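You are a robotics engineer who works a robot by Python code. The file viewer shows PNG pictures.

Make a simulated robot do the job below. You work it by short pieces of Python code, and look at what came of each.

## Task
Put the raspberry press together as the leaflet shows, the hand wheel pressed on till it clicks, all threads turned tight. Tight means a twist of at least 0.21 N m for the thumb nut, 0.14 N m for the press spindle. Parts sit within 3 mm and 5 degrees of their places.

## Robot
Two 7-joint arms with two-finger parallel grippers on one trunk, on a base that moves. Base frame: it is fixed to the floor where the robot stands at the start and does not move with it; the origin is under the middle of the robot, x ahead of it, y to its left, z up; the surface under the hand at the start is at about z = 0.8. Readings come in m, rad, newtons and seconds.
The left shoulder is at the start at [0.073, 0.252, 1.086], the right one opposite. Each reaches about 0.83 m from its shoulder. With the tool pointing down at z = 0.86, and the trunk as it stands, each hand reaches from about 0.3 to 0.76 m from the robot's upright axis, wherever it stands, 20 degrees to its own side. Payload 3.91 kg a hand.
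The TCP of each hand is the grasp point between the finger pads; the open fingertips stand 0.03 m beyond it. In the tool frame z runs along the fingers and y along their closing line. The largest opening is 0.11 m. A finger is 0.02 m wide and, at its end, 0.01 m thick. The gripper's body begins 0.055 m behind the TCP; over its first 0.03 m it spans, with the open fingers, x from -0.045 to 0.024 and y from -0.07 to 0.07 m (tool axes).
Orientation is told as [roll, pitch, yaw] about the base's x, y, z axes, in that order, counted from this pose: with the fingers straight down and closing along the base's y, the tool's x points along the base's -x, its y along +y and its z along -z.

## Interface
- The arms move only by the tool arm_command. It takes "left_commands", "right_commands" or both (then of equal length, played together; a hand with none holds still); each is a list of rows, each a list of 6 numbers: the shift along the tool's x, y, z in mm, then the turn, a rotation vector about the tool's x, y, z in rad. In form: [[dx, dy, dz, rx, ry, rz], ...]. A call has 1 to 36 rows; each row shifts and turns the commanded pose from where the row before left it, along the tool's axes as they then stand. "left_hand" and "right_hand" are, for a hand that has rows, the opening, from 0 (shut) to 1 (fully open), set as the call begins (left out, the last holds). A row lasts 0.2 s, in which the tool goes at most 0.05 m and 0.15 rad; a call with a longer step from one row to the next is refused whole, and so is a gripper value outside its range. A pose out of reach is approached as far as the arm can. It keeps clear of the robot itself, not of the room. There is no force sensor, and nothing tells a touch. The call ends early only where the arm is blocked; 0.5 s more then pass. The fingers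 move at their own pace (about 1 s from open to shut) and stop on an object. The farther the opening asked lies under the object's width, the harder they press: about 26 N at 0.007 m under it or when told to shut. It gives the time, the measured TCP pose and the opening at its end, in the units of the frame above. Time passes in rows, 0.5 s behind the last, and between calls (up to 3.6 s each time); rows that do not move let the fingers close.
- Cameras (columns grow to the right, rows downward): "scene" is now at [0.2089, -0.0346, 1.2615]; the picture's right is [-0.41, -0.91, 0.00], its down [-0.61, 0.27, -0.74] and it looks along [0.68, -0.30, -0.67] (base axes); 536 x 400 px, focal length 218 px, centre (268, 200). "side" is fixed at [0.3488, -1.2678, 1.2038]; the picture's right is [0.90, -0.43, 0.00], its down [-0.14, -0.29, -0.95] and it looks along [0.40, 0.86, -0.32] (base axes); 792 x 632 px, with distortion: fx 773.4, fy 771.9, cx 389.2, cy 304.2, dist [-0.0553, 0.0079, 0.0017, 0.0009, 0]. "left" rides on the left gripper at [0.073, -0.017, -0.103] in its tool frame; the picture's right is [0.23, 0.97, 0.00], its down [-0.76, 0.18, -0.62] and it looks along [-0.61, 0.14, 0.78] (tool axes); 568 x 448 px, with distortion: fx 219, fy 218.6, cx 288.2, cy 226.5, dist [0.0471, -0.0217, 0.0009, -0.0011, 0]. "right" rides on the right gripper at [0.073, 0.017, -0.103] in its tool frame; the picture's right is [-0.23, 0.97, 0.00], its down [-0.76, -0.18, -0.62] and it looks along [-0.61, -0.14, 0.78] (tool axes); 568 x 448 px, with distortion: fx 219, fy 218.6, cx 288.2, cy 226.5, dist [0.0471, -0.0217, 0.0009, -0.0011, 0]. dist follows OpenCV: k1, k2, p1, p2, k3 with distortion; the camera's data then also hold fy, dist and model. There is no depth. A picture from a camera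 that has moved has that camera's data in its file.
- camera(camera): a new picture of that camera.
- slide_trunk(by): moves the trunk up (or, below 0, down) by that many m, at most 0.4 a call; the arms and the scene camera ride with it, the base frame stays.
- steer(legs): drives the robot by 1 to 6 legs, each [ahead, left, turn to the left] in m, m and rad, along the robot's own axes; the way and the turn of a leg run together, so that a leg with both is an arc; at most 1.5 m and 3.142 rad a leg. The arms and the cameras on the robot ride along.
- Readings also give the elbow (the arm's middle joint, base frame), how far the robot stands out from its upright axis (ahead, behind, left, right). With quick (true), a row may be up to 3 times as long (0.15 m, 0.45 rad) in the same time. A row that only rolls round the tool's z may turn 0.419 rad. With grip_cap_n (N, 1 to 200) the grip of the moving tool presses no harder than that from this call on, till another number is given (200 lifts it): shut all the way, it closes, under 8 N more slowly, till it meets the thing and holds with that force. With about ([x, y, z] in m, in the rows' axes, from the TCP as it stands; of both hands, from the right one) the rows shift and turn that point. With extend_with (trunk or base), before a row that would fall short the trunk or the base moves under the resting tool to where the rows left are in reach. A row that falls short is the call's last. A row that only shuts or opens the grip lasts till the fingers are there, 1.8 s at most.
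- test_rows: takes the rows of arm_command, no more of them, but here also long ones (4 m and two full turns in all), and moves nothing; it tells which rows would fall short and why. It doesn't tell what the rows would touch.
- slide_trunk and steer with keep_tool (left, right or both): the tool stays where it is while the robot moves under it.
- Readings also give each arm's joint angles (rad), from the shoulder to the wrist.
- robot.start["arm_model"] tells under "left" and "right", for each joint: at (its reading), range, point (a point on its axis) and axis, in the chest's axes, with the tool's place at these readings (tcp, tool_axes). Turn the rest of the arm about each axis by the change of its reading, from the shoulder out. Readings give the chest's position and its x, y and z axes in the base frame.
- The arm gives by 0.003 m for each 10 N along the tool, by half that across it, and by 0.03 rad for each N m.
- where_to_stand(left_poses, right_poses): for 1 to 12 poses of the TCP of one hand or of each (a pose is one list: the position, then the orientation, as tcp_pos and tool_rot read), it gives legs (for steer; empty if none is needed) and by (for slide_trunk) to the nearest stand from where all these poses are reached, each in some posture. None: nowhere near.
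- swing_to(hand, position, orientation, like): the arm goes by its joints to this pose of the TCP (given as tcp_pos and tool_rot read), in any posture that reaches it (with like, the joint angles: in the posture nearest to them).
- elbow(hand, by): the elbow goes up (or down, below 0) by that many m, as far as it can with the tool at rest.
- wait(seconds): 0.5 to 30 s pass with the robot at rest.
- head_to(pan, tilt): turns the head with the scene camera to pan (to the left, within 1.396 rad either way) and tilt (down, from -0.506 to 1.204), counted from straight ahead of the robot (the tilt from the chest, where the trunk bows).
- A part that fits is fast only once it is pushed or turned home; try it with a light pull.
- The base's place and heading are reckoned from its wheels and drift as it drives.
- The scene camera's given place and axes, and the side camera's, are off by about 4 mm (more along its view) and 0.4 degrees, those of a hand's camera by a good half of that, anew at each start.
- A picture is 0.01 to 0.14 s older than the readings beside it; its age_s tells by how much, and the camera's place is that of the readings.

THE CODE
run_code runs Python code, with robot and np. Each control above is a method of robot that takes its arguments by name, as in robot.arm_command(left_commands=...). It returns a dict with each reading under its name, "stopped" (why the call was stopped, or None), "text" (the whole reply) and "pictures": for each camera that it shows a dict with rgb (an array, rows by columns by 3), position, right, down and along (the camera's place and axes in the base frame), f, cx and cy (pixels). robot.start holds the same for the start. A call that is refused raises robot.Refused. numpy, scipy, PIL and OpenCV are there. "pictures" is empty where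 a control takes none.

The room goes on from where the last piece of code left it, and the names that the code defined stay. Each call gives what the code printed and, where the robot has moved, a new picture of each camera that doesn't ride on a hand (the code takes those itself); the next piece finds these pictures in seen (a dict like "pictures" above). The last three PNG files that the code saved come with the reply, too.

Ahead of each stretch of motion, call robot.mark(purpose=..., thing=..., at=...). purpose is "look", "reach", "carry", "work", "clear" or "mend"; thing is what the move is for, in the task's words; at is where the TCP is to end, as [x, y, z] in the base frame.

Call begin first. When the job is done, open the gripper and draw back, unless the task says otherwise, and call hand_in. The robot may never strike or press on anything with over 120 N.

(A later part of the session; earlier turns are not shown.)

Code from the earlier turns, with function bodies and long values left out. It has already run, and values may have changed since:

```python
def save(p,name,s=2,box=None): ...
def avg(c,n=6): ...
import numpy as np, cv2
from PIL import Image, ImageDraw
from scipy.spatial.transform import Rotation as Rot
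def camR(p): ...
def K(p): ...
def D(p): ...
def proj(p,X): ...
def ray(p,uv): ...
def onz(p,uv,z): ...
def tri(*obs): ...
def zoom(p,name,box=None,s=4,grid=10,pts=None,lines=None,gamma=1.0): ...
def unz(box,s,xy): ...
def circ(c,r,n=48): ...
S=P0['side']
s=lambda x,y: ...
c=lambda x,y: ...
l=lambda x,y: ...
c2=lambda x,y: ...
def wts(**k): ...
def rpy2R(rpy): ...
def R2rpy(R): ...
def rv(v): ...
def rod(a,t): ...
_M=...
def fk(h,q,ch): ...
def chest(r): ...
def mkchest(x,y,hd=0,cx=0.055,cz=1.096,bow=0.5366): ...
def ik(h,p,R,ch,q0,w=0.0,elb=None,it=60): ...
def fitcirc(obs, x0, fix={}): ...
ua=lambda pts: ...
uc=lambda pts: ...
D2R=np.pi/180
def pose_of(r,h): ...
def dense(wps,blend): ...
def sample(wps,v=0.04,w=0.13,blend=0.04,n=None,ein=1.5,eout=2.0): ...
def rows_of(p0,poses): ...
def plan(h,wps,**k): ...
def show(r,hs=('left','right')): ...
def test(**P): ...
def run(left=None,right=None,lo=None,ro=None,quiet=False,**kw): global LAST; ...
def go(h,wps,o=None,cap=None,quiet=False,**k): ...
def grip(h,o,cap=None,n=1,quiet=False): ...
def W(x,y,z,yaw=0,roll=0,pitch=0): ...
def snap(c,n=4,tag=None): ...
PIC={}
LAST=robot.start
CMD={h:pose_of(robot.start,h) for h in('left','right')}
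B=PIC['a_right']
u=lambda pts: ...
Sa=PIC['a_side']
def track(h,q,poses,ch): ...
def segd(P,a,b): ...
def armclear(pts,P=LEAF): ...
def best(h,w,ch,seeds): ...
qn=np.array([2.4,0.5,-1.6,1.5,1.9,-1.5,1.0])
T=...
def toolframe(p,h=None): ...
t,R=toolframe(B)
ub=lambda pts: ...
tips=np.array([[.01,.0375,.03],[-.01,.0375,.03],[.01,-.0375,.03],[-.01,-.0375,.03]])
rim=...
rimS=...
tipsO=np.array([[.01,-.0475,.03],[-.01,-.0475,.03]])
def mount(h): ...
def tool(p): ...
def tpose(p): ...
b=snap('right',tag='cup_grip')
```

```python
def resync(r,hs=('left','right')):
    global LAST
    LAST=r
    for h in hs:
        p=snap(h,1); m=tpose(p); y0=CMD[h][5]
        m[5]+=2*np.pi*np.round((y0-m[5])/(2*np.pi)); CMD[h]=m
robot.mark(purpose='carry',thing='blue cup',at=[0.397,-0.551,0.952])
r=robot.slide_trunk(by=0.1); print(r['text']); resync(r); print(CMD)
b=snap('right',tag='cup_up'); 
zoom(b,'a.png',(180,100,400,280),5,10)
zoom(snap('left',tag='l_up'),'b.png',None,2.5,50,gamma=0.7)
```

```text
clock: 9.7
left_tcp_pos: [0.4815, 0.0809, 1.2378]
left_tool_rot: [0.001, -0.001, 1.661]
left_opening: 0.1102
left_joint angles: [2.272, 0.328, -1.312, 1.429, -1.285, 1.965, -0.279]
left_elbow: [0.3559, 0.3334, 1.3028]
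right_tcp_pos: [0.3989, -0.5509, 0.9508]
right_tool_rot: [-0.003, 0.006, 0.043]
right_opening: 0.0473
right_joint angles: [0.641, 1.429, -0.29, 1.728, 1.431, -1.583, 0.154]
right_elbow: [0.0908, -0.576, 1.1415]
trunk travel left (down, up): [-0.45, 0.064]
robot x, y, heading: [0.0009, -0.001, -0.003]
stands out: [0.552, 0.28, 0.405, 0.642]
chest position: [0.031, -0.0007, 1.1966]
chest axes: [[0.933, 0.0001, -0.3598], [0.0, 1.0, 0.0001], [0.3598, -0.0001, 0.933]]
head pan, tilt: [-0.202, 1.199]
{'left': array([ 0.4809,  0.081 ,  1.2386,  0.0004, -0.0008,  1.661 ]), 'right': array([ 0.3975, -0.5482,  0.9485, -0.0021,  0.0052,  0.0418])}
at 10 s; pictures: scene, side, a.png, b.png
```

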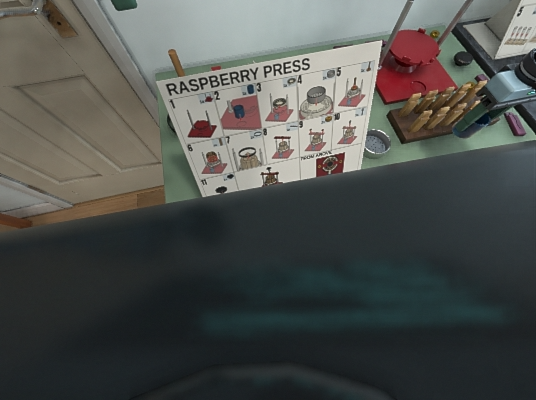

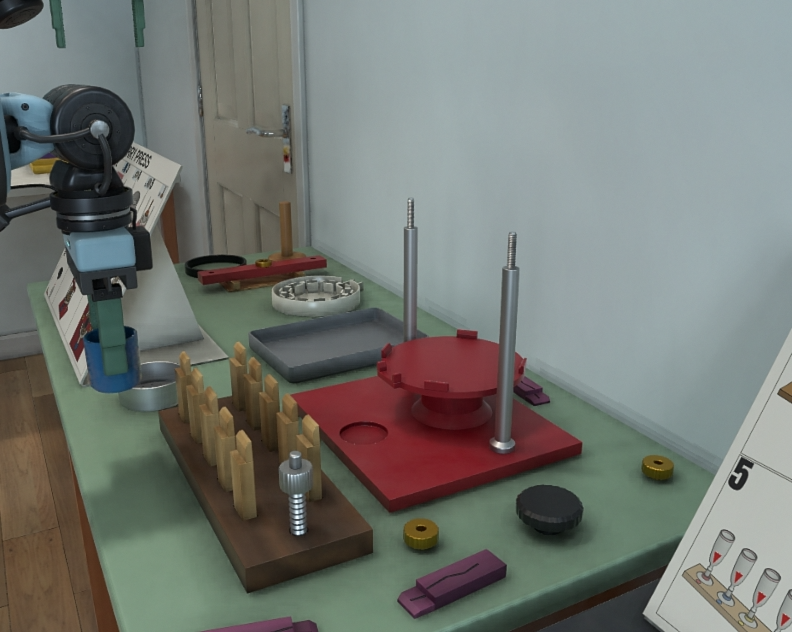

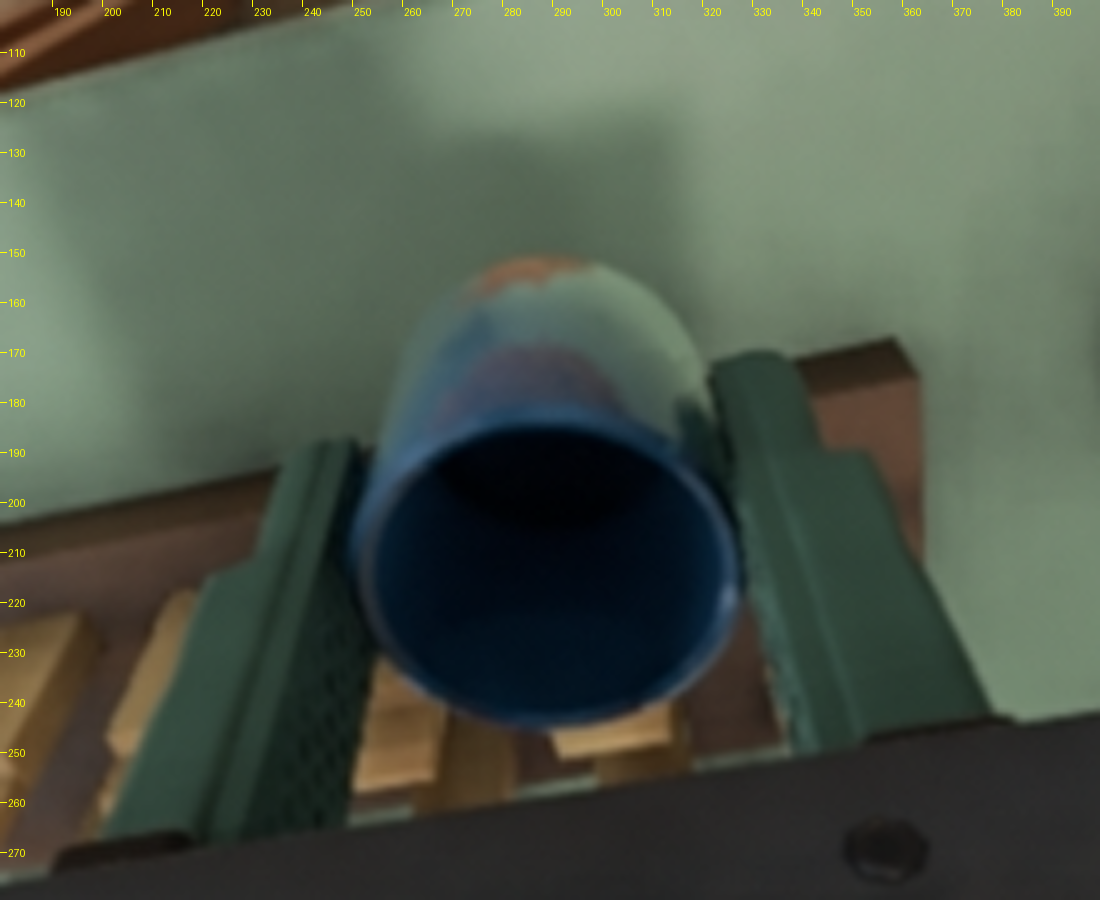

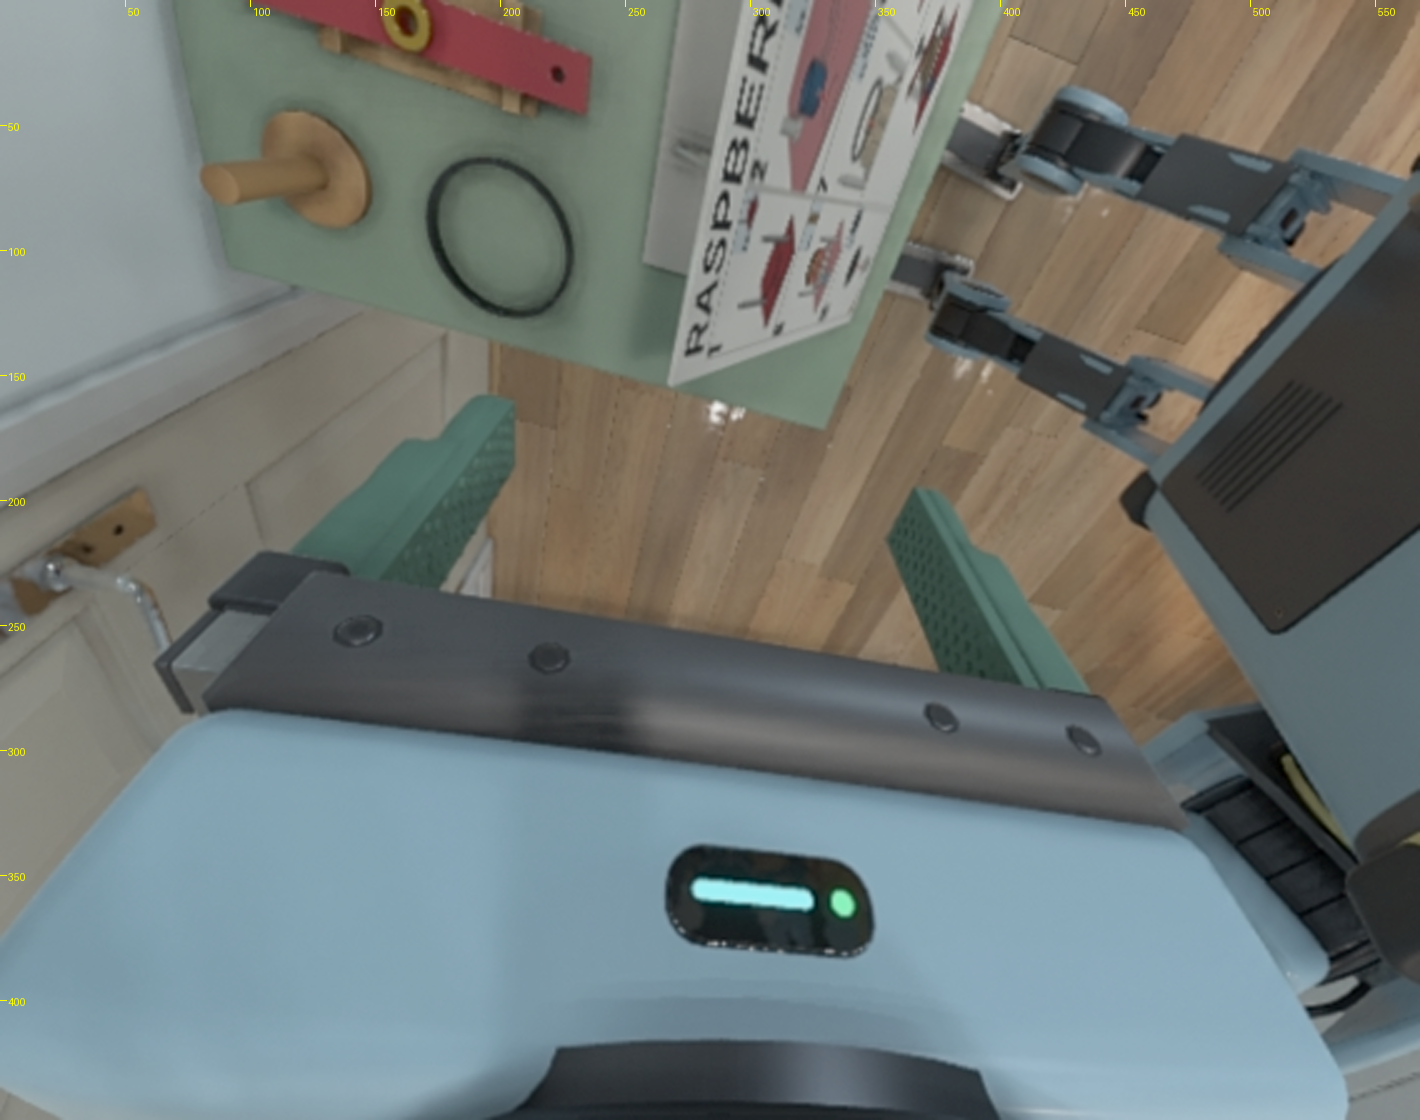

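```python
for k in ('s0_right','a_right','cup_grip','cup_up','s0_left','a_left','l_up'):
    p=PIC[k]; h=p['cam']; s=p['state']
    ch=mkchest(0.0009,-0.001,-0.003,0.0548,1.097,0.5357) if k not in('cup_up','l_up') else mkchest(0.0009,-0.001,-0.003,0.0305,1.1966,0.368)
    t,R,_,_=fk(h,s[h+'_joint angles'],ch)
    print(k,'cam',tpose(p),'read',pose_of(s,h),'fk',np.r_[t,R2rpy(R)])
for i in range(3): print(tpose(snap('right',1)))
mk2=lambda x,y,hd=0:mkchest(x,y,hd*D2R,0.0305,1.1966,0.368)
ql=np.array(LAST['left_joint angles'])
T=dict(tray=W(0.703,-0.143,0.84,-70),beam=W(0.71,0.02,0.85,0),pressTray=W(0.797,-0.594,0.916,90),recess=W(0.6335,-0.6,0.86,0),sieve=W(0.45,-0.383,0.84,0))
TL=dict(hoop=W(0.65,0.085,0.836,0),plate=W(0.79,0.133,0.93,90),beam=W(0.71,0.02,0.85,0),press=W(0.741,-0.596,1.02,90))
f=lambda b:None if b is None else (round(float(b[0]),3),round(float(b[1]),3),b[2].round(2))
for sx,sy,hd in [(0.22,-0.15,0),(0.22,-0.2,0),(0.21,-0.08,0),(0.2,-0.2,10),(0.24,-0.45,0),(0.23,-0.52,0)]:
    ch=mk2(sx,sy,hd); print('stand',sx,sy,hd)
    for n,w in T.items(): print('  R',n,f(best('right',w,ch,[qn])))
    for n,w in TL.items(): print('  L',n,f(best('left',w,ch,[ql])))
```

```text
s0_right cam [ 0.3211 -0.4358  1.159  -0.0029 -0.0018 -0.0003] read [ 0.3215 -0.4355  1.1599 -0.001  -0.003   0.    ] fk [ 0.3192 -0.4383  1.1615 -0.0012 -0.0014 -0.0033]
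a_right cam [ 0.3917 -0.5492  0.9385  0.0018  0.0036  0.0412] read [ 0.3915 -0.5493  0.9402  0.004   0.004   0.04  ] fk [ 0.3891 -0.5514  0.9393  0.0038  0.006   0.0389]
cup_grip cam [ 0.3963 -0.5511  0.8516  0.001   0.0044  0.0425] read [ 0.3964 -0.5523  0.8533  0.002   0.004   0.04  ] fk [ 0.394  -0.5528  0.852   0.0015  0.0059  0.0402]
cup_up cam [ 0.3975 -0.5482  0.9485 -0.0021  0.0052  0.0418] read [ 0.3989 -0.5509  0.9508 -0.003   0.006   0.043 ] fk [ 0.3974 -0.5524  0.9519 -0.0035  0.0044  0.0391]
s0_left cam [ 0.4278 -0.0523  1.1176  0.0007 -0.0001  0.0007] read [ 0.4285 -0.0534  1.1176 -0.001  -0.002   0.001 ] fk [ 0.4283 -0.055   1.118  -0.0001 -0.0008 -0.0026]
a_left cam [ 0.4801  0.0818  1.1413  0.0023 -0.0002  1.6539] read [0.4807 0.0815 1.139  0.002  0.     1.653 ] fk [0.4802 0.0781 1.1386 0.0024 0.0006 1.6511]
l_up cam [ 0.4809  0.081   1.2386  0.0004 -0.0008  1.661 ] read [ 0.4815  0.0809  1.2378  0.001  -0.001   1.661 ] fk [0.4825 0.0782 1.2385 0.0023 0.0007 1.6588]
[ 0.3975 -0.5482  0.9485 -0.0021  0.0052  0.0418]
[ 0.3975 -0.5482  0.9485 -0.0021  0.0052  0.0418]
[ 0.3975 -0.5482  0.9485 -0.0021  0.0052  0.0418]
stand 0.22 -0.15 0
  R tray (0.147, 1.252, array([ 2.21, -0.18, -2.54,  1.39,  2.24, -0.71,  2.34]))
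  R beam None
  R pressTray (0.276, 1.2, array([ 2.04,  0.86, -2.04,  1.16,  1.8 , -1.24, -1.32]))
  R recess (0.296, 1.22, array([ 2.36,  1.22, -2.54,  1.83,  1.57, -0.98,  0.55]))
  R sieve None
  L hoop (0.127, 1.252, array([ 2.24,  0.58, -2.54,  1.93, -1.58,  0.75, -1.92]))
  L plate (0.2, 1.286, array([ 2.35,  0.5 , -2.54,  1.41, -0.99,  0.95, -1.03]))
  L beam (0.17, 1.265, array([ 2.25,  0.31, -2.54,  1.68, -1.24,  0.72, -2.08]))
  L press None
stand 0.22 -0.2 0
  R tray (0.139, 1.238, array([ 2.17, -0.31, -2.54,  1.24,  2.34, -0.76,  2.31]))
  R beam None
  R pressTray (0.305, 1.2, array([ 2.03,  0.82, -2.01,  1.26,  1.75, -1.24, -1.18]))
  R recess (0.314, 1.23, array([ 2.34,  1.12, -2.54,  1.92,  1.54, -0.95,  0.73]))
  R sieve None
  L hoop (0.116, 1.243, array([ 2.24,  0.74, -2.54,  1.92, -1.6 ,  0.79, -2.05]))
  L plate (0.192, 1.279, array([ 2.34,  0.59, -2.54,  1.38, -1.02,  0.98, -1.12]))
  L beam (0.162, 1.26, array([ 2.25,  0.46, -2.54,  1.71, -1.3 ,  0.74, -2.15]))
  L press None
stand 0.21 -0.08 0
  R tray (0.148, 1.257, array([ 2.22,  0.  , -2.54,  1.51,  2.1 , -0.69,  2.32]))
  R beam (0.131, 1.207, array([ 2.07, -0.37, -2.45,  1.  ,  2.31, -0.93,  1.05]))
  R pressTray (0.234, 1.2, array([ 2.05,  0.82, -2.19,  0.89,  1.99, -1.22, -1.6 ]))
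  R recess (0.285, 1.2, array([ 2.23,  1.31, -2.37,  1.64,  1.62, -1.06,  0.29]))
  R sieve None
  L hoop (0.133, 1.262, array([ 2.25,  0.34, -2.54,  1.85, -1.46,  0.68, -1.83]))
  L plate (0.217, 1.289, array([ 2.33,  0.32, -2.54,  1.35, -0.9 ,  0.93, -0.96]))
  L beam (0.17, 1.265, array([ 2.24,  0.11, -2.54,  1.55, -1.07,  0.7 , -2.08]))
  L press None
stand 0.2 -0.2 10
  R tray (0.154, 1.24, array([ 2.16, -0.05, -2.48,  1.38,  2.12, -0.77,  2.48]))
  R beam None
  R pressTray (0.287, 1.24, array([ 2.31,  0.99, -2.44,  1.37,  1.92, -1.09, -1.19]))
  R recess (0.292, 1.154, array([ 0.85,  1.49, -0.87,  1.98,  1.34, -1.25,  0.67]))
  R sieve None
  L hoop (0.102, 1.251, array([ 2.22,  0.4 , -2.54,  1.67, -1.29,  0.72, -2.3 ]))
  L plate (0.178, 1.25, array([ 2.2 ,  0.23, -2.54,  0.97, -0.75,  1.06, -1.36]))
  L beam (0.138, 1.25, array([ 2.2 ,  0.15, -2.54,  1.4 , -0.99,  0.77, -2.45]))
  L press None
stand 0.24 -0.45 0
  R tray None
  R beam None
  R pressTray (0.399, 1.16, array([ 1.86,  0.46, -1.7 ,  1.41,  1.52, -1.4 , -0.61]))
  R recess (0.314, 1.0, array([ 1.17,  0.63, -1.11,  2.05,  1.  , -1.79,  1.21]))
  R sieve (0.088, 1.0, array([ 1.34, -0.01, -1.7 ,  2.02,  0.98, -1.72,  2.03]))
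  L hoop (0.054, 1.204, array([ 2.29,  1.29, -2.54,  1.61, -1.48,  0.94, -2.9 ]))
  L plate (0.154, 1.228, array([ 2.22,  0.87, -2.54,  0.88, -0.91,  1.15, -1.79]))
  L beam (0.106, 1.225, array([ 2.27,  1.04, -2.54,  1.56, -1.36,  0.9 , -2.78]))
  L press (0.184, 1.276, array([ 2.28, -0.37, -2.13,  0.9 , -0.87,  1.29, -0.5 ]))
stand 0.23 -0.52 0
  R tray None
  R beam None
  R pressTray (0.399, 1.16, array([ 1.86,  0.27, -1.71,  1.25,  1.55, -1.4 , -0.58]))
  R recess (0.314, 1.0, array([ 1.26,  0.43, -1.22,  1.92,  1.  , -1.79,  1.31]))
  R sieve (0.088, 1.0, array([ 1.32, -0.2 , -1.66,  1.76,  0.98, -1.72,  1.94]))
  L hoop None
  L plate None
  L beam None
  L press (0.229, 1.344, array([ 2.55, -0.36, -2.54,  1.17, -0.36,  1.03, -0.75]))
at 10 s; pictures: none, as the robot has not moved
```

```python
A2=PIC['l_up']
for z in (0.85,0.9,0.95): print('chest low',z,onz(A2,u([(1162,487),(1420,190),(1122,500)]),z).round(3).tolist())
for z in (0.4,0.5): print('knees',z,onz(A2,u([(1018,162),(1065,90),(926,335),(950,280)]),z).round(3).tolist())
for z in (0.6,0.7,0.75): print('thigh top',z,onz(A2,u([(1220,240),(1295,150),(1085,425),(1135,358)]),z).round(3).tolist())
src4='''
def ikstep(h,q,p,ch,n=6,margin=0.3,gain=0.25):
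    m=_M[h]; R=rpy2R(p[3:]); q=np.array(q,float)
    for k in range(n):
        t,Rt,pts,axs=fk(h,q,ch)
        e=np.r_[p[:3]-t,0.3*Rot.from_matrix(R@Rt.T).as_rotvec()]
        J=np.r_[np.cross(axs,t-pts).T,0.3*axs.T]
        Jp=J.T@np.linalg.inv(J@J.T+1e-5*np.eye(6))
        z=np.maximum(0,m['lo']+margin-q)-np.maximum(0,q-m['hi']+margin)
        q=np.clip(q+Jp@e+(np.eye(7)-Jp@J)@z*gain*(k<n-2),m['lo']+.02,m['hi']-.02)
    t,Rt,pts,axs=fk(h,q,ch)
    return q,np.linalg.norm(np.r_[p[:3]-t,0.3*Rot.from_matrix(R@Rt.T).as_rotvec()]),pts
def sim(h,q,poses,ch,every=3,P=None,pr=True):
    q=np.array(q,float); mn=9; me=0
    for i,p in enumerate(poses):
        q,e,pts=ikstep(h,q,p,ch); c=armclear(pts) if P is None else armclear(pts,P); mn=min(mn,c); me=max(me,e)
        if pr and (i%every==every-1 or i==len(poses)-1): print(' ',i,p[:3].round(3),round(p[5]/D2R),'q',q.round(2),'elb',pts[3].round(3),'err',round(e*1000,1),'clear',round(c,3))
    print('  min clear',round(mn,3),'max err',round(me*1000,1))
    return q
'''
open('lib4.py','w').write(src4); exec(src4)
ch=mk2(0.21,-0.14)
q=np.array(LAST['right_joint angles'])
p0=CMD['right']+np.array([0.21,-0.14,0,0,0,0])
print('to recess'); q=sim('right',q,sample([p0,W(0.625,-0.6,0.97,2.5),W(0.63,-0.6,0.862,2.5)]),ch)
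print('to tray'); q=sim('right',q,sample([W(0.63,-0.6,0.862,2.5),W(0.63,-0.58,1.0,0),W(0.69,-0.3,1.02,-40),W(0.703,-0.143,0.98,-70),W(0.703,-0.143,0.84,-70)]),ch)
print('to press'); q=sim('right',q,sample([W(0.703,-0.143,0.84,-70),W(0.703,-0.143,1.0,-70),W(0.75,-0.4,1.11,10),W(0.797,-0.594,1.11,92),W(0.797,-0.594,0.916,92)]),ch)
q=np.array(LAST['left_joint angles']);p0=CMD['left']+np.array([0.21,-0.14,0,0,0,0])
print('left'); q=sim('left',q,sample([p0,W(0.79,0.133,1.05,95),W(0.79,0.133,0.93,95)]),ch)
```

```text
chest low 0.85 [[-0.01, 0.144, 0.85], [0.001, -0.121, 0.85], [0.016, 0.168, 0.85]]
chest low 0.9 [[0.042, 0.13, 0.9], [0.052, -0.108, 0.9], [0.066, 0.152, 0.9]]
chest low 0.95 [[0.095, 0.116, 0.95], [0.104, -0.095, 0.95], [0.116, 0.136, 0.95]]
knees 0.4 [[0.106, -0.076, 0.4], [0.096, -0.158, 0.4], [0.103, 0.158, 0.4], [0.112, 0.077, 0.4]]
knees 0.5 [[0.148, -0.067, 0.5], [0.139, -0.14, 0.5], [0.146, 0.143, 0.5], [0.153, 0.07, 0.5]]
thigh top 0.6 [[-0.077, -0.069, 0.6], [-0.084, -0.162, 0.6], [-0.091, 0.165, 0.6], [-0.086, 0.069, 0.6]]
thigh top 0.7 [[0.001, -0.059, 0.7], [-0.005, -0.139, 0.7], [-0.01, 0.144, 0.7], [-0.006, 0.061, 0.7]]
thigh top 0.75 [[0.04, -0.053, 0.75], [0.035, -0.128, 0.75], [0.03, 0.134, 0.75], [0.033, 0.057, 0.75]]
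to recess
  2 [ 0.623 -0.614  0.96 ] 2 q [ 0.81  1.26 -0.36  1.87  1.33 -1.75  0.36] elb [ 0.332 -0.706  1.101] err 0.0 clear 0.301
  5 [ 0.63  -0.6    0.871] 2 q [ 0.72  1.16 -0.45  1.81  1.18 -1.6   0.35] elb [ 0.335 -0.692  1.063] err 0.0 clear 0.299
  6 [ 0.63  -0.6    0.862] 2 q [ 0.72  1.15 -0.46  1.79  1.17 -1.58  0.34] elb [ 0.335 -0.69   1.059] err 0.0 clear 0.299
  min clear 0.299 max err 0.0
to tray
  2 [ 0.63  -0.588  0.948] 1 q [ 0.86  1.19 -0.41  1.9   1.29 -1.77  0.45] elb [ 0.346 -0.697  1.085] err 0.0 clear 0.299
  5 [ 0.646 -0.507  1.005] -10 q [ 1.21  1.06 -0.63  1.97  1.35 -1.95  0.9 ] elb [ 0.409 -0.673  1.088] err 0.0 clear 0.266
  8 [ 0.67  -0.394  1.013] -27 q [ 1.49  0.82 -0.94  1.94  1.38 -1.94  1.45] elb [ 0.487 -0.619  1.098] err 0.0 clear 0.207
  11 [ 0.691 -0.28   1.014] -44 q [ 1.67  0.55 -1.18  1.79  1.4  -1.86  1.94] elb [ 0.55  -0.542  1.122] err 0.0 clear 0.172
  14 [ 0.701 -0.168  0.985] -65 q [ 1.72  0.26 -1.32  1.57  1.35 -1.76  2.4 ] elb [ 0.582 -0.449  1.124] err 0.0 clear 0.133
  17 [ 0.703 -0.143  0.879] -70 q [ 1.58  0.18 -1.44  1.43  1.21 -1.58  2.44] elb [ 0.572 -0.422  1.075] err 0.0 clear 0.094
  19 [ 0.703 -0.143  0.84 ] -70 q [ 1.52  0.17 -1.47  1.37  1.16 -1.52  2.42] elb [ 0.565 -0.418  1.058] err 0.0 clear 0.09
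  min clear 0.09 max err 0.0
to press
  2 [ 0.703 -0.143  0.928] -70 q [ 1.64  0.19 -1.39  1.48  1.27 -1.67  2.47] elb [ 0.579 -0.425  1.098] err 0.0 clear 0.106
  5 [ 0.71  -0.181  1.016] -58 q [ 1.8   0.28 -1.33  1.56  1.43 -1.77  2.26] elb [ 0.585 -0.458  1.151] err 0.0 clear 0.157
  8 [ 0.723 -0.251  1.046] -36 q [ 1.88  0.46 -1.35  1.61  1.53 -1.77  1.78] elb [ 0.57  -0.513  1.178] err 0.0 clear 0.201
  11 [ 0.736 -0.321  1.076] -15 q [ 1.96  0.61 -1.38  1.61  1.6  -1.78  1.26] elb [ 0.549 -0.558  1.203] err 0.0 clear 0.242
  14 [ 0.748 -0.389  1.103] 7 q [ 2.05  0.73 -1.42  1.55  1.65 -1.79  0.71] elb [ 0.525 -0.591  1.223] err 0.0 clear 0.264
  17 [ 0.761 -0.445  1.11 ] 29 q [ 2.1   0.8  -1.48  1.46  1.66 -1.78  0.18] elb [ 0.509 -0.61   1.232] err 0.0 clear 0.275
  20 [ 0.773 -0.496  1.11 ] 51 q [ 2.13  0.84 -1.53  1.36  1.66 -1.77 -0.36] elb [ 0.498 -0.621  1.236] err 0.0 clear 0.28
  23 [ 0.786 -0.548  1.11 ] 72 q [ 2.15  0.86 -1.58  1.21  1.65 -1.76 -0.9 ] elb [ 0.493 -0.625  1.239] err 0.0 clear 0.283
  26 [ 0.797 -0.594  1.072] 92 q [ 2.1   0.88 -1.62  1.09  1.63 -1.68 -1.39] elb [ 0.492 -0.629  1.225] err 0.0 clear 0.281
  29 [ 0.797 -0.594  0.955] 92 q [ 1.9   0.89 -1.65  1.11  1.6  -1.46 -1.39] elb [ 0.492 -0.631  1.178] err 0.0 clear 0.274
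  31 [ 0.797 -0.594  0.916] 92 q [ 1.83  0.87 -1.66  1.08  1.59 -1.39 -1.4 ] elb [ 0.495 -0.627  1.162] err 0.0 clear 0.27
  min clear 0.091 max err 0.0
left
  2 [0.721 0.    1.181] 95 q [ 2.27  0.49 -1.51  1.5  -1.29  1.81 -0.43] elb [0.549 0.243 1.291] err 0.0 clear 0.207
  5 [0.762 0.079 1.103] 95 q [ 2.16  0.64 -1.6   1.47 -1.4   1.69 -0.64] elb [0.537 0.286 1.252] err 0.0 clear 0.201
  8 [0.79  0.133 1.008] 95 q [ 2.01  0.7  -1.66  1.38 -1.51  1.54 -0.8 ] elb [0.533 0.303 1.207] err 0.0 clear 0.189
  11 [0.79  0.133 0.93 ] 95 q [ 1.89  0.68 -1.71  1.36 -1.57  1.4  -0.81] elb [0.535 0.299 1.172] err 0.0 clear 0.173
  min clear 0.173 max err 0.0
at 10 s; pictures: none, as the robot has not moved
```

```python
CMD['right']=W(0.3982,-0.5500,0.9502,2.4); CMD['right'][3:5]=[-0.0027,0.005]
robot.mark(purpose='carry',thing='blue cup',at=[0.615,-0.61,0.985])
r=go('right',[W(0.395,-0.445,0.985,2.5)])
r=robot.steer(legs=[[0.22,-0.165,0]]); print(r['text']); STAND=1; resync(r)
robot.mark(purpose='look',thing='press and juice tray',at=list(map(float,CMD['right'][:3])))
r=robot.head_to(pan=-0.35,tilt=0.85); LAST=r
for c_ in ('left','right','scene','side'): snap(c_,tag='s1_'+c_)
print(CMD)
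zoom(PIC['s1_left'],'a.png',None,2.5,50,gamma=0.8);zoom(PIC['s1_right'],'b.png',None,2.5,50,gamma=0.8);zoom(PIC['s1_scene'],'c.png',None,3,50,gamma=0.8)
```

```text
right tcp [ 0.3935 -0.4462  0.9884] rpy [ 0.23 -0.06  2.58] err mm [-1.5 -1.2  3.4] mrad [ 4. -1.  1.] open 0.0473 q [ 0.82  1.29 -0.32  2.    1.4  -1.81  0.48] elb [0.1198, -0.5712, 1.1102]
t 11.1 stopped None base [0.0009, -0.001, -0.003] chest [0.0303, -0.0, 1.1958] 0.367
clock: 13.6
left_tcp_pos: [0.6989, -0.084, 1.2381]
left_tool_rot: [0.0, 0.0, 1.661]
left_opening: 0.1102
left_joint angles: [2.274, 0.328, -1.312, 1.429, -1.285, 1.965, -0.279]
left_elbow: [0.571, 0.1657, 1.3033]
right_tcp_pos: [0.6122, -0.6099, 0.9879]
right_tool_rot: [0.002, -0.003, 0.045]
right_opening: 0.0473
right_joint angles: [0.822, 1.288, -0.319, 2.005, 1.398, -1.808, 0.478]
right_elbow: [0.3373, -0.7342, 1.1103]
trunk travel left (down, up): [-0.447, 0.067]
robot x, y, heading: [0.2157, -0.1655, 0.004]
stands out: [0.551, 0.28, 0.405, 0.644]
chest position: [0.2484, -0.1663, 1.1963]
chest axes: [[0.9331, -0.0005, -0.3596], [0.0006, 1.0, 0.0003], [0.3596, -0.0005, 0.9331]]
head pan, tilt: [-0.202, 1.199]
{'left': array([ 0.6986, -0.0837,  1.239 , -0.0009,  0.0009,  1.6593]), 'right': array([ 0.6124, -0.6096,  0.9864,  0.0011, -0.0011,  0.0446])}
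at 15 s; pictures: scene, side, a.png, b.png, c.png
```

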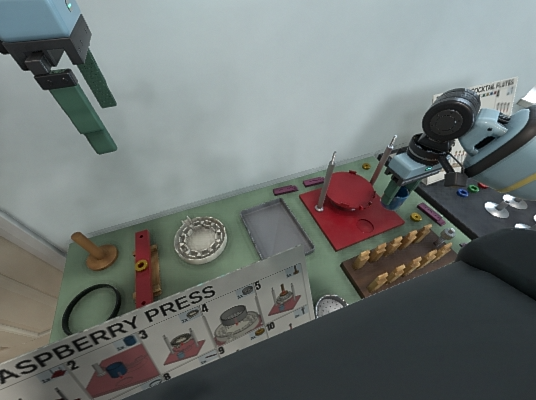

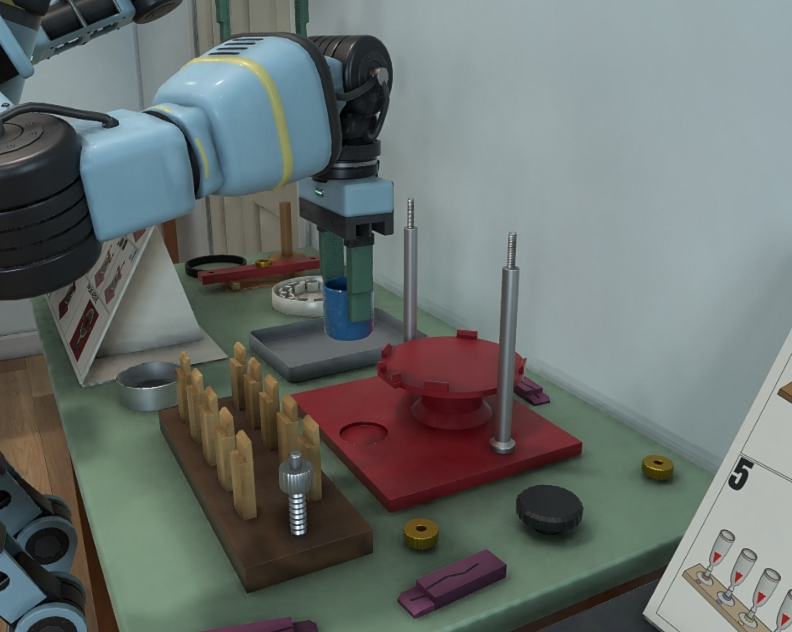

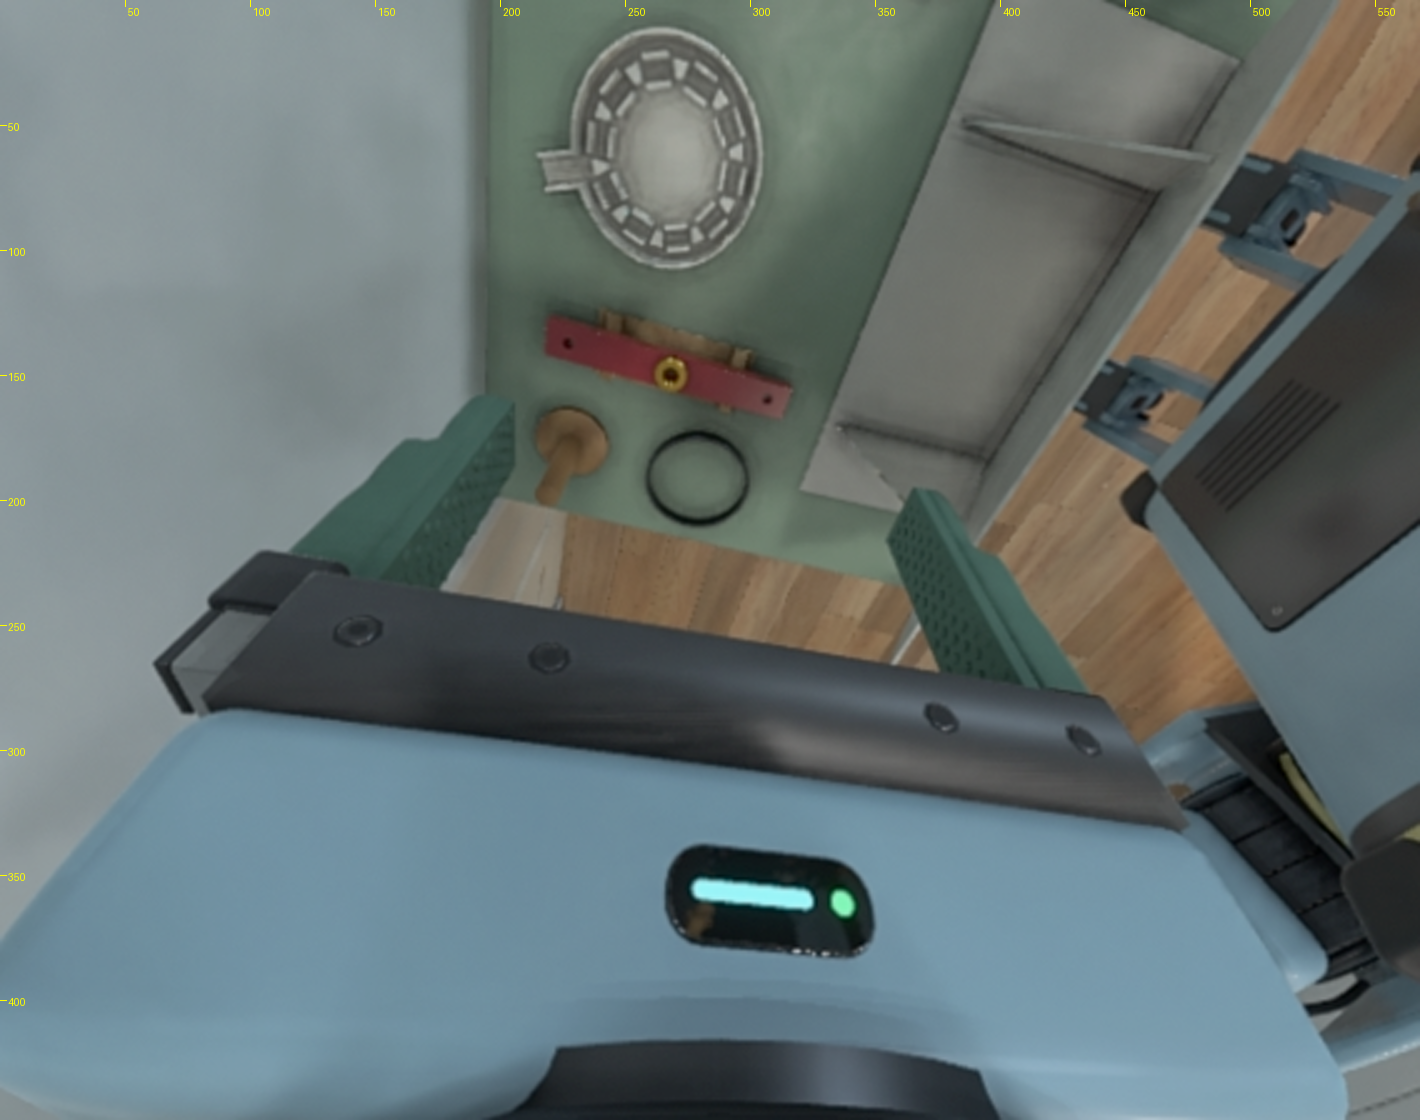

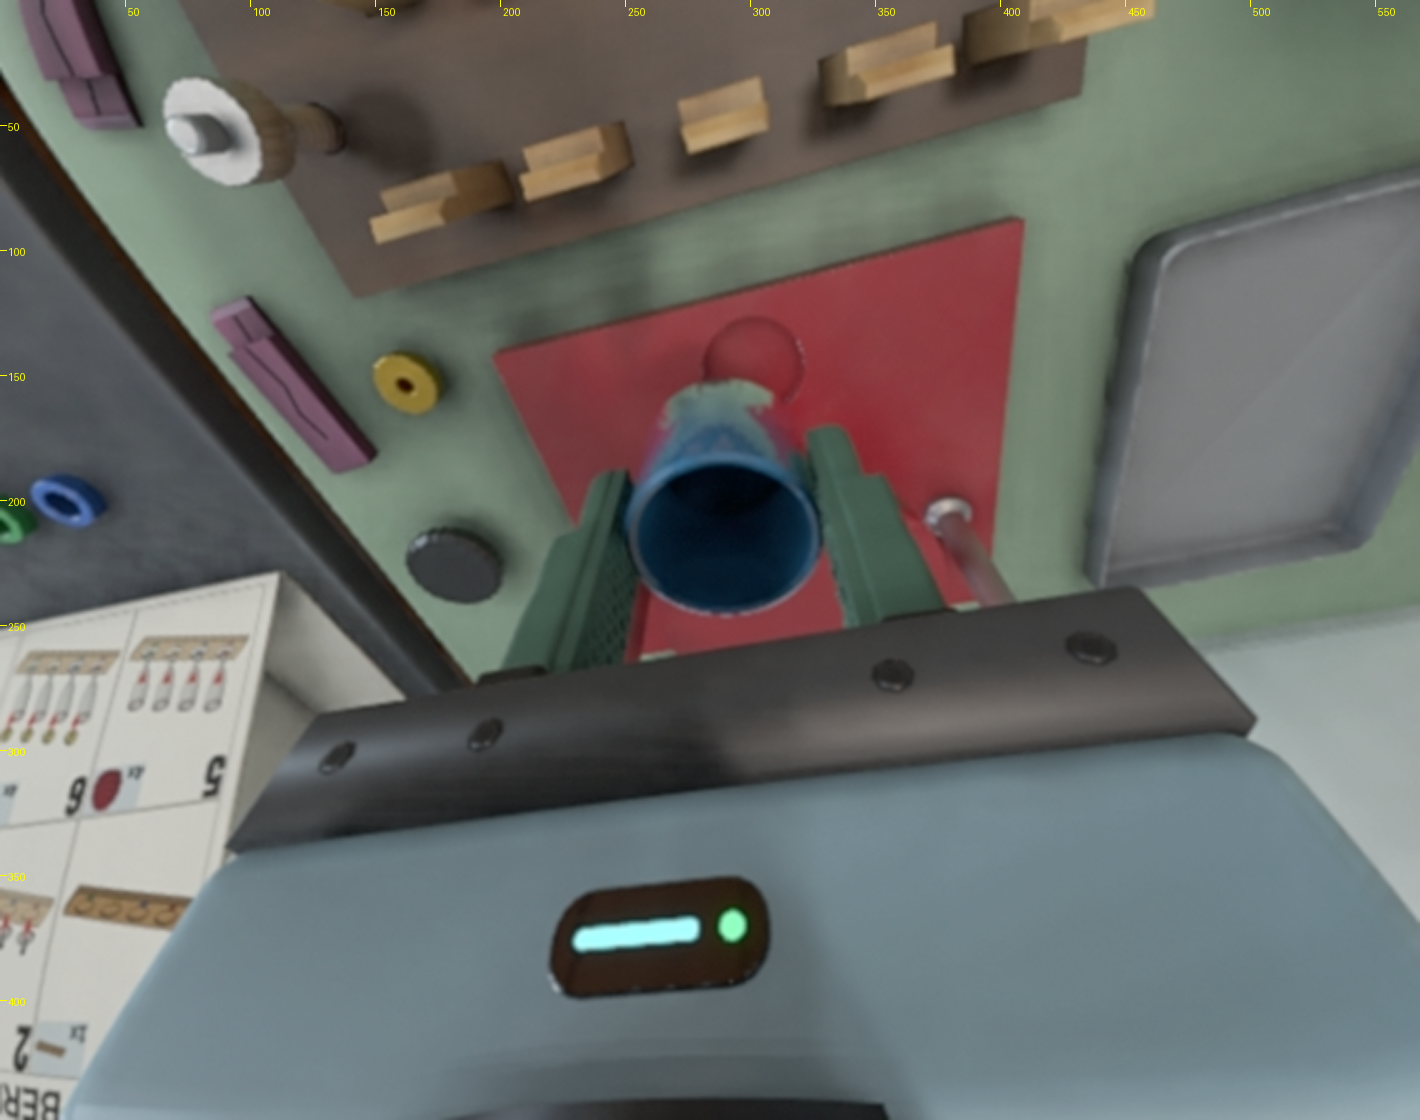

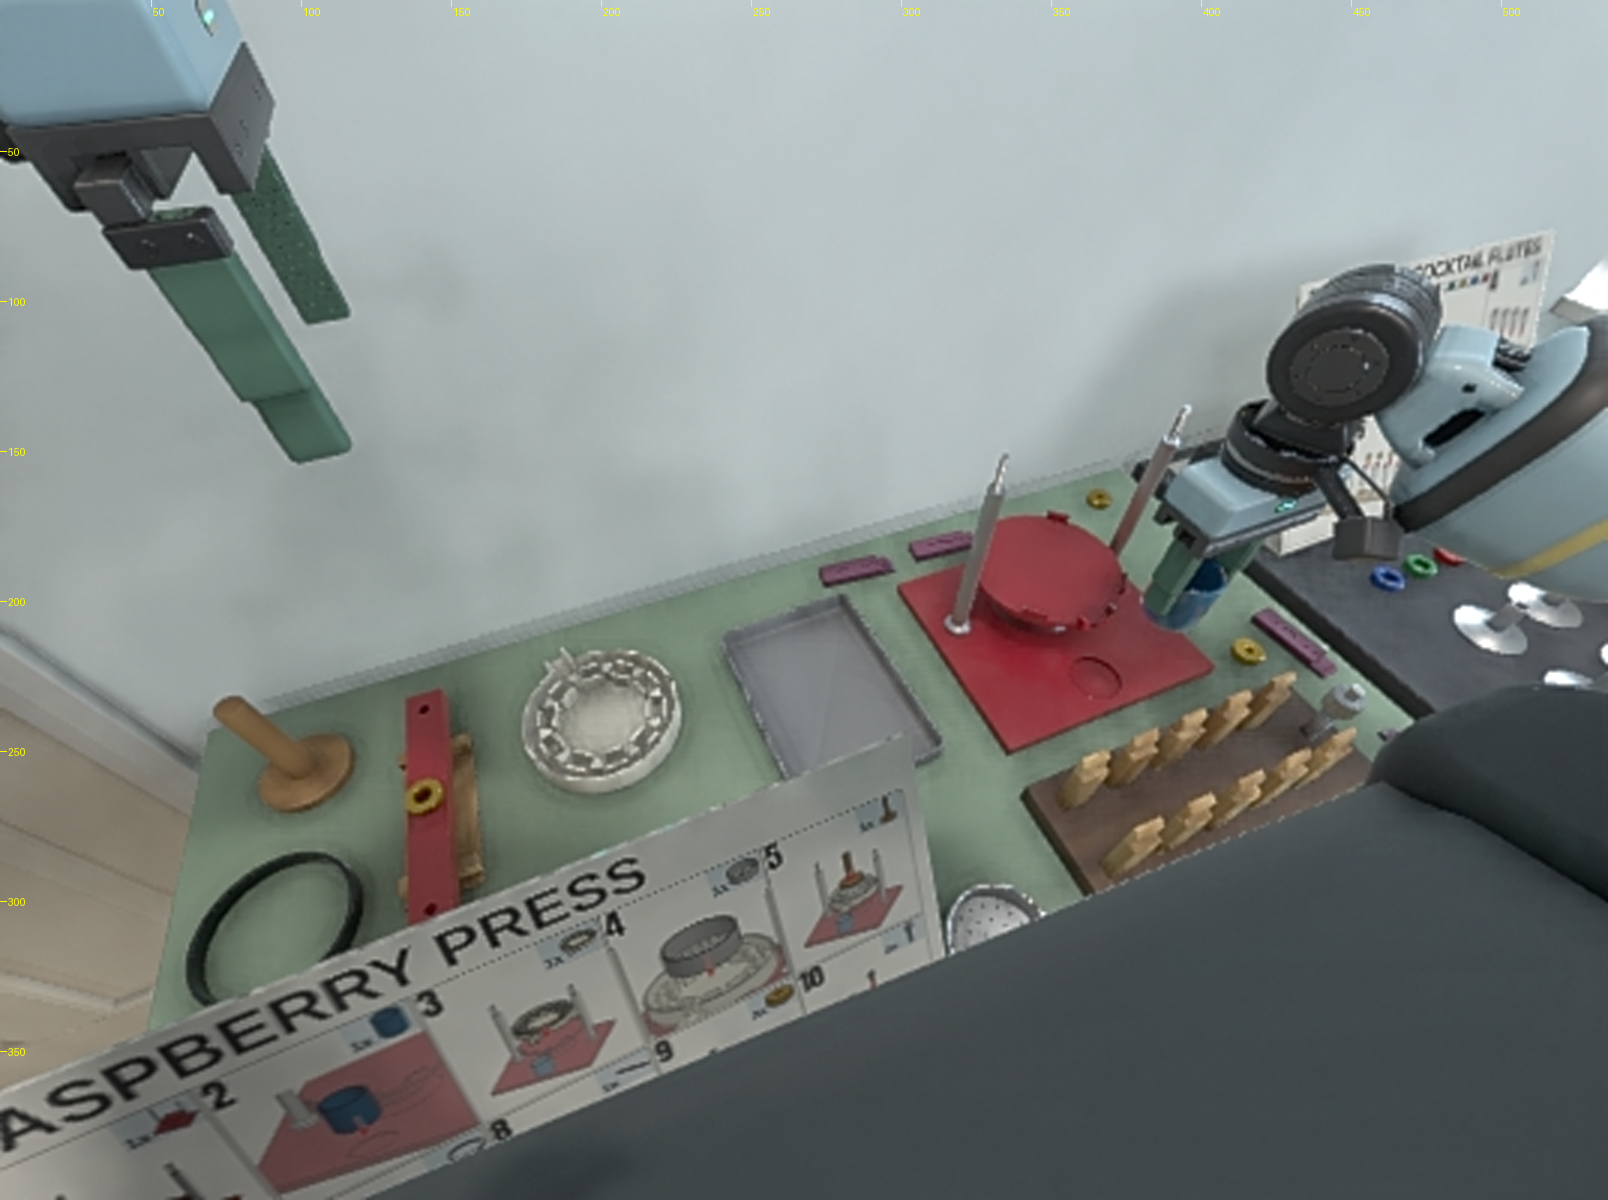

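```python
def tiles(items,name,half=9,s=12,cols=6,gamma=0.75):
    # items: (label,pic,uv) ; tile centre = round(uv); cross marks the given uv
    T_=[]; w=(2*half+1)*s
    for lab,p,uv in items:
        cx,cy=int(round(uv[0])),int(round(uv[1]))
        im=cv2.copyMakeBorder(p['rgb'],40,40,40,40,cv2.BORDER_REPLICATE)[cy+40-half:cy+41+half,cx+40-half:cx+41+half]
        im=im.astype(float)/255; im=im**gamma; lo,hi=im.min(),im.max(); im=((im-lo)/max(hi-lo,0.25)*235+10).clip(0,255).astype(np.uint8)
        I=Image.fromarray(cv2.resize(im,None,fx=s,fy=s,interpolation=cv2.INTER_CUBIC)); d=ImageDraw.Draw(I)
        x=(uv[0]-cx+half+.5)*s-.5; y=(uv[1]-cy+half+.5)*s-.5
        d.ellipse([x-2,y-2,x+2,y+2],fill=(0,255,255)); d.text((3,3),lab,fill=(255,255,0)); d.rectangle([0,0,w-1,w-1],outline=(0,0,0))
        T_.append(I)
    rows=(len(T_)+cols-1)//cols; O=Image.new('RGB',(cols*w,rows*w))
    for i,I in enumerate(T_): O.paste(I,((i%cols)*w,(i//cols)*w))
    O.save(name)
R1=PIC['s1_right'];L1=PIC['s1_left'];C1=PIC['s1_scene'];S1=PIC['s1_side']
zoom(R1,'a.png',(130,70,430,230),5,10,gamma=0.8)
zoom(L1,'b.png',(205,0,325,120),11,10,gamma=1.2)
zoom(S,'c.png',(280,370,600,560),5,10,gamma=0.7)
```

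```text
at 15 s; pictures: a.png, b.png, c.png
```

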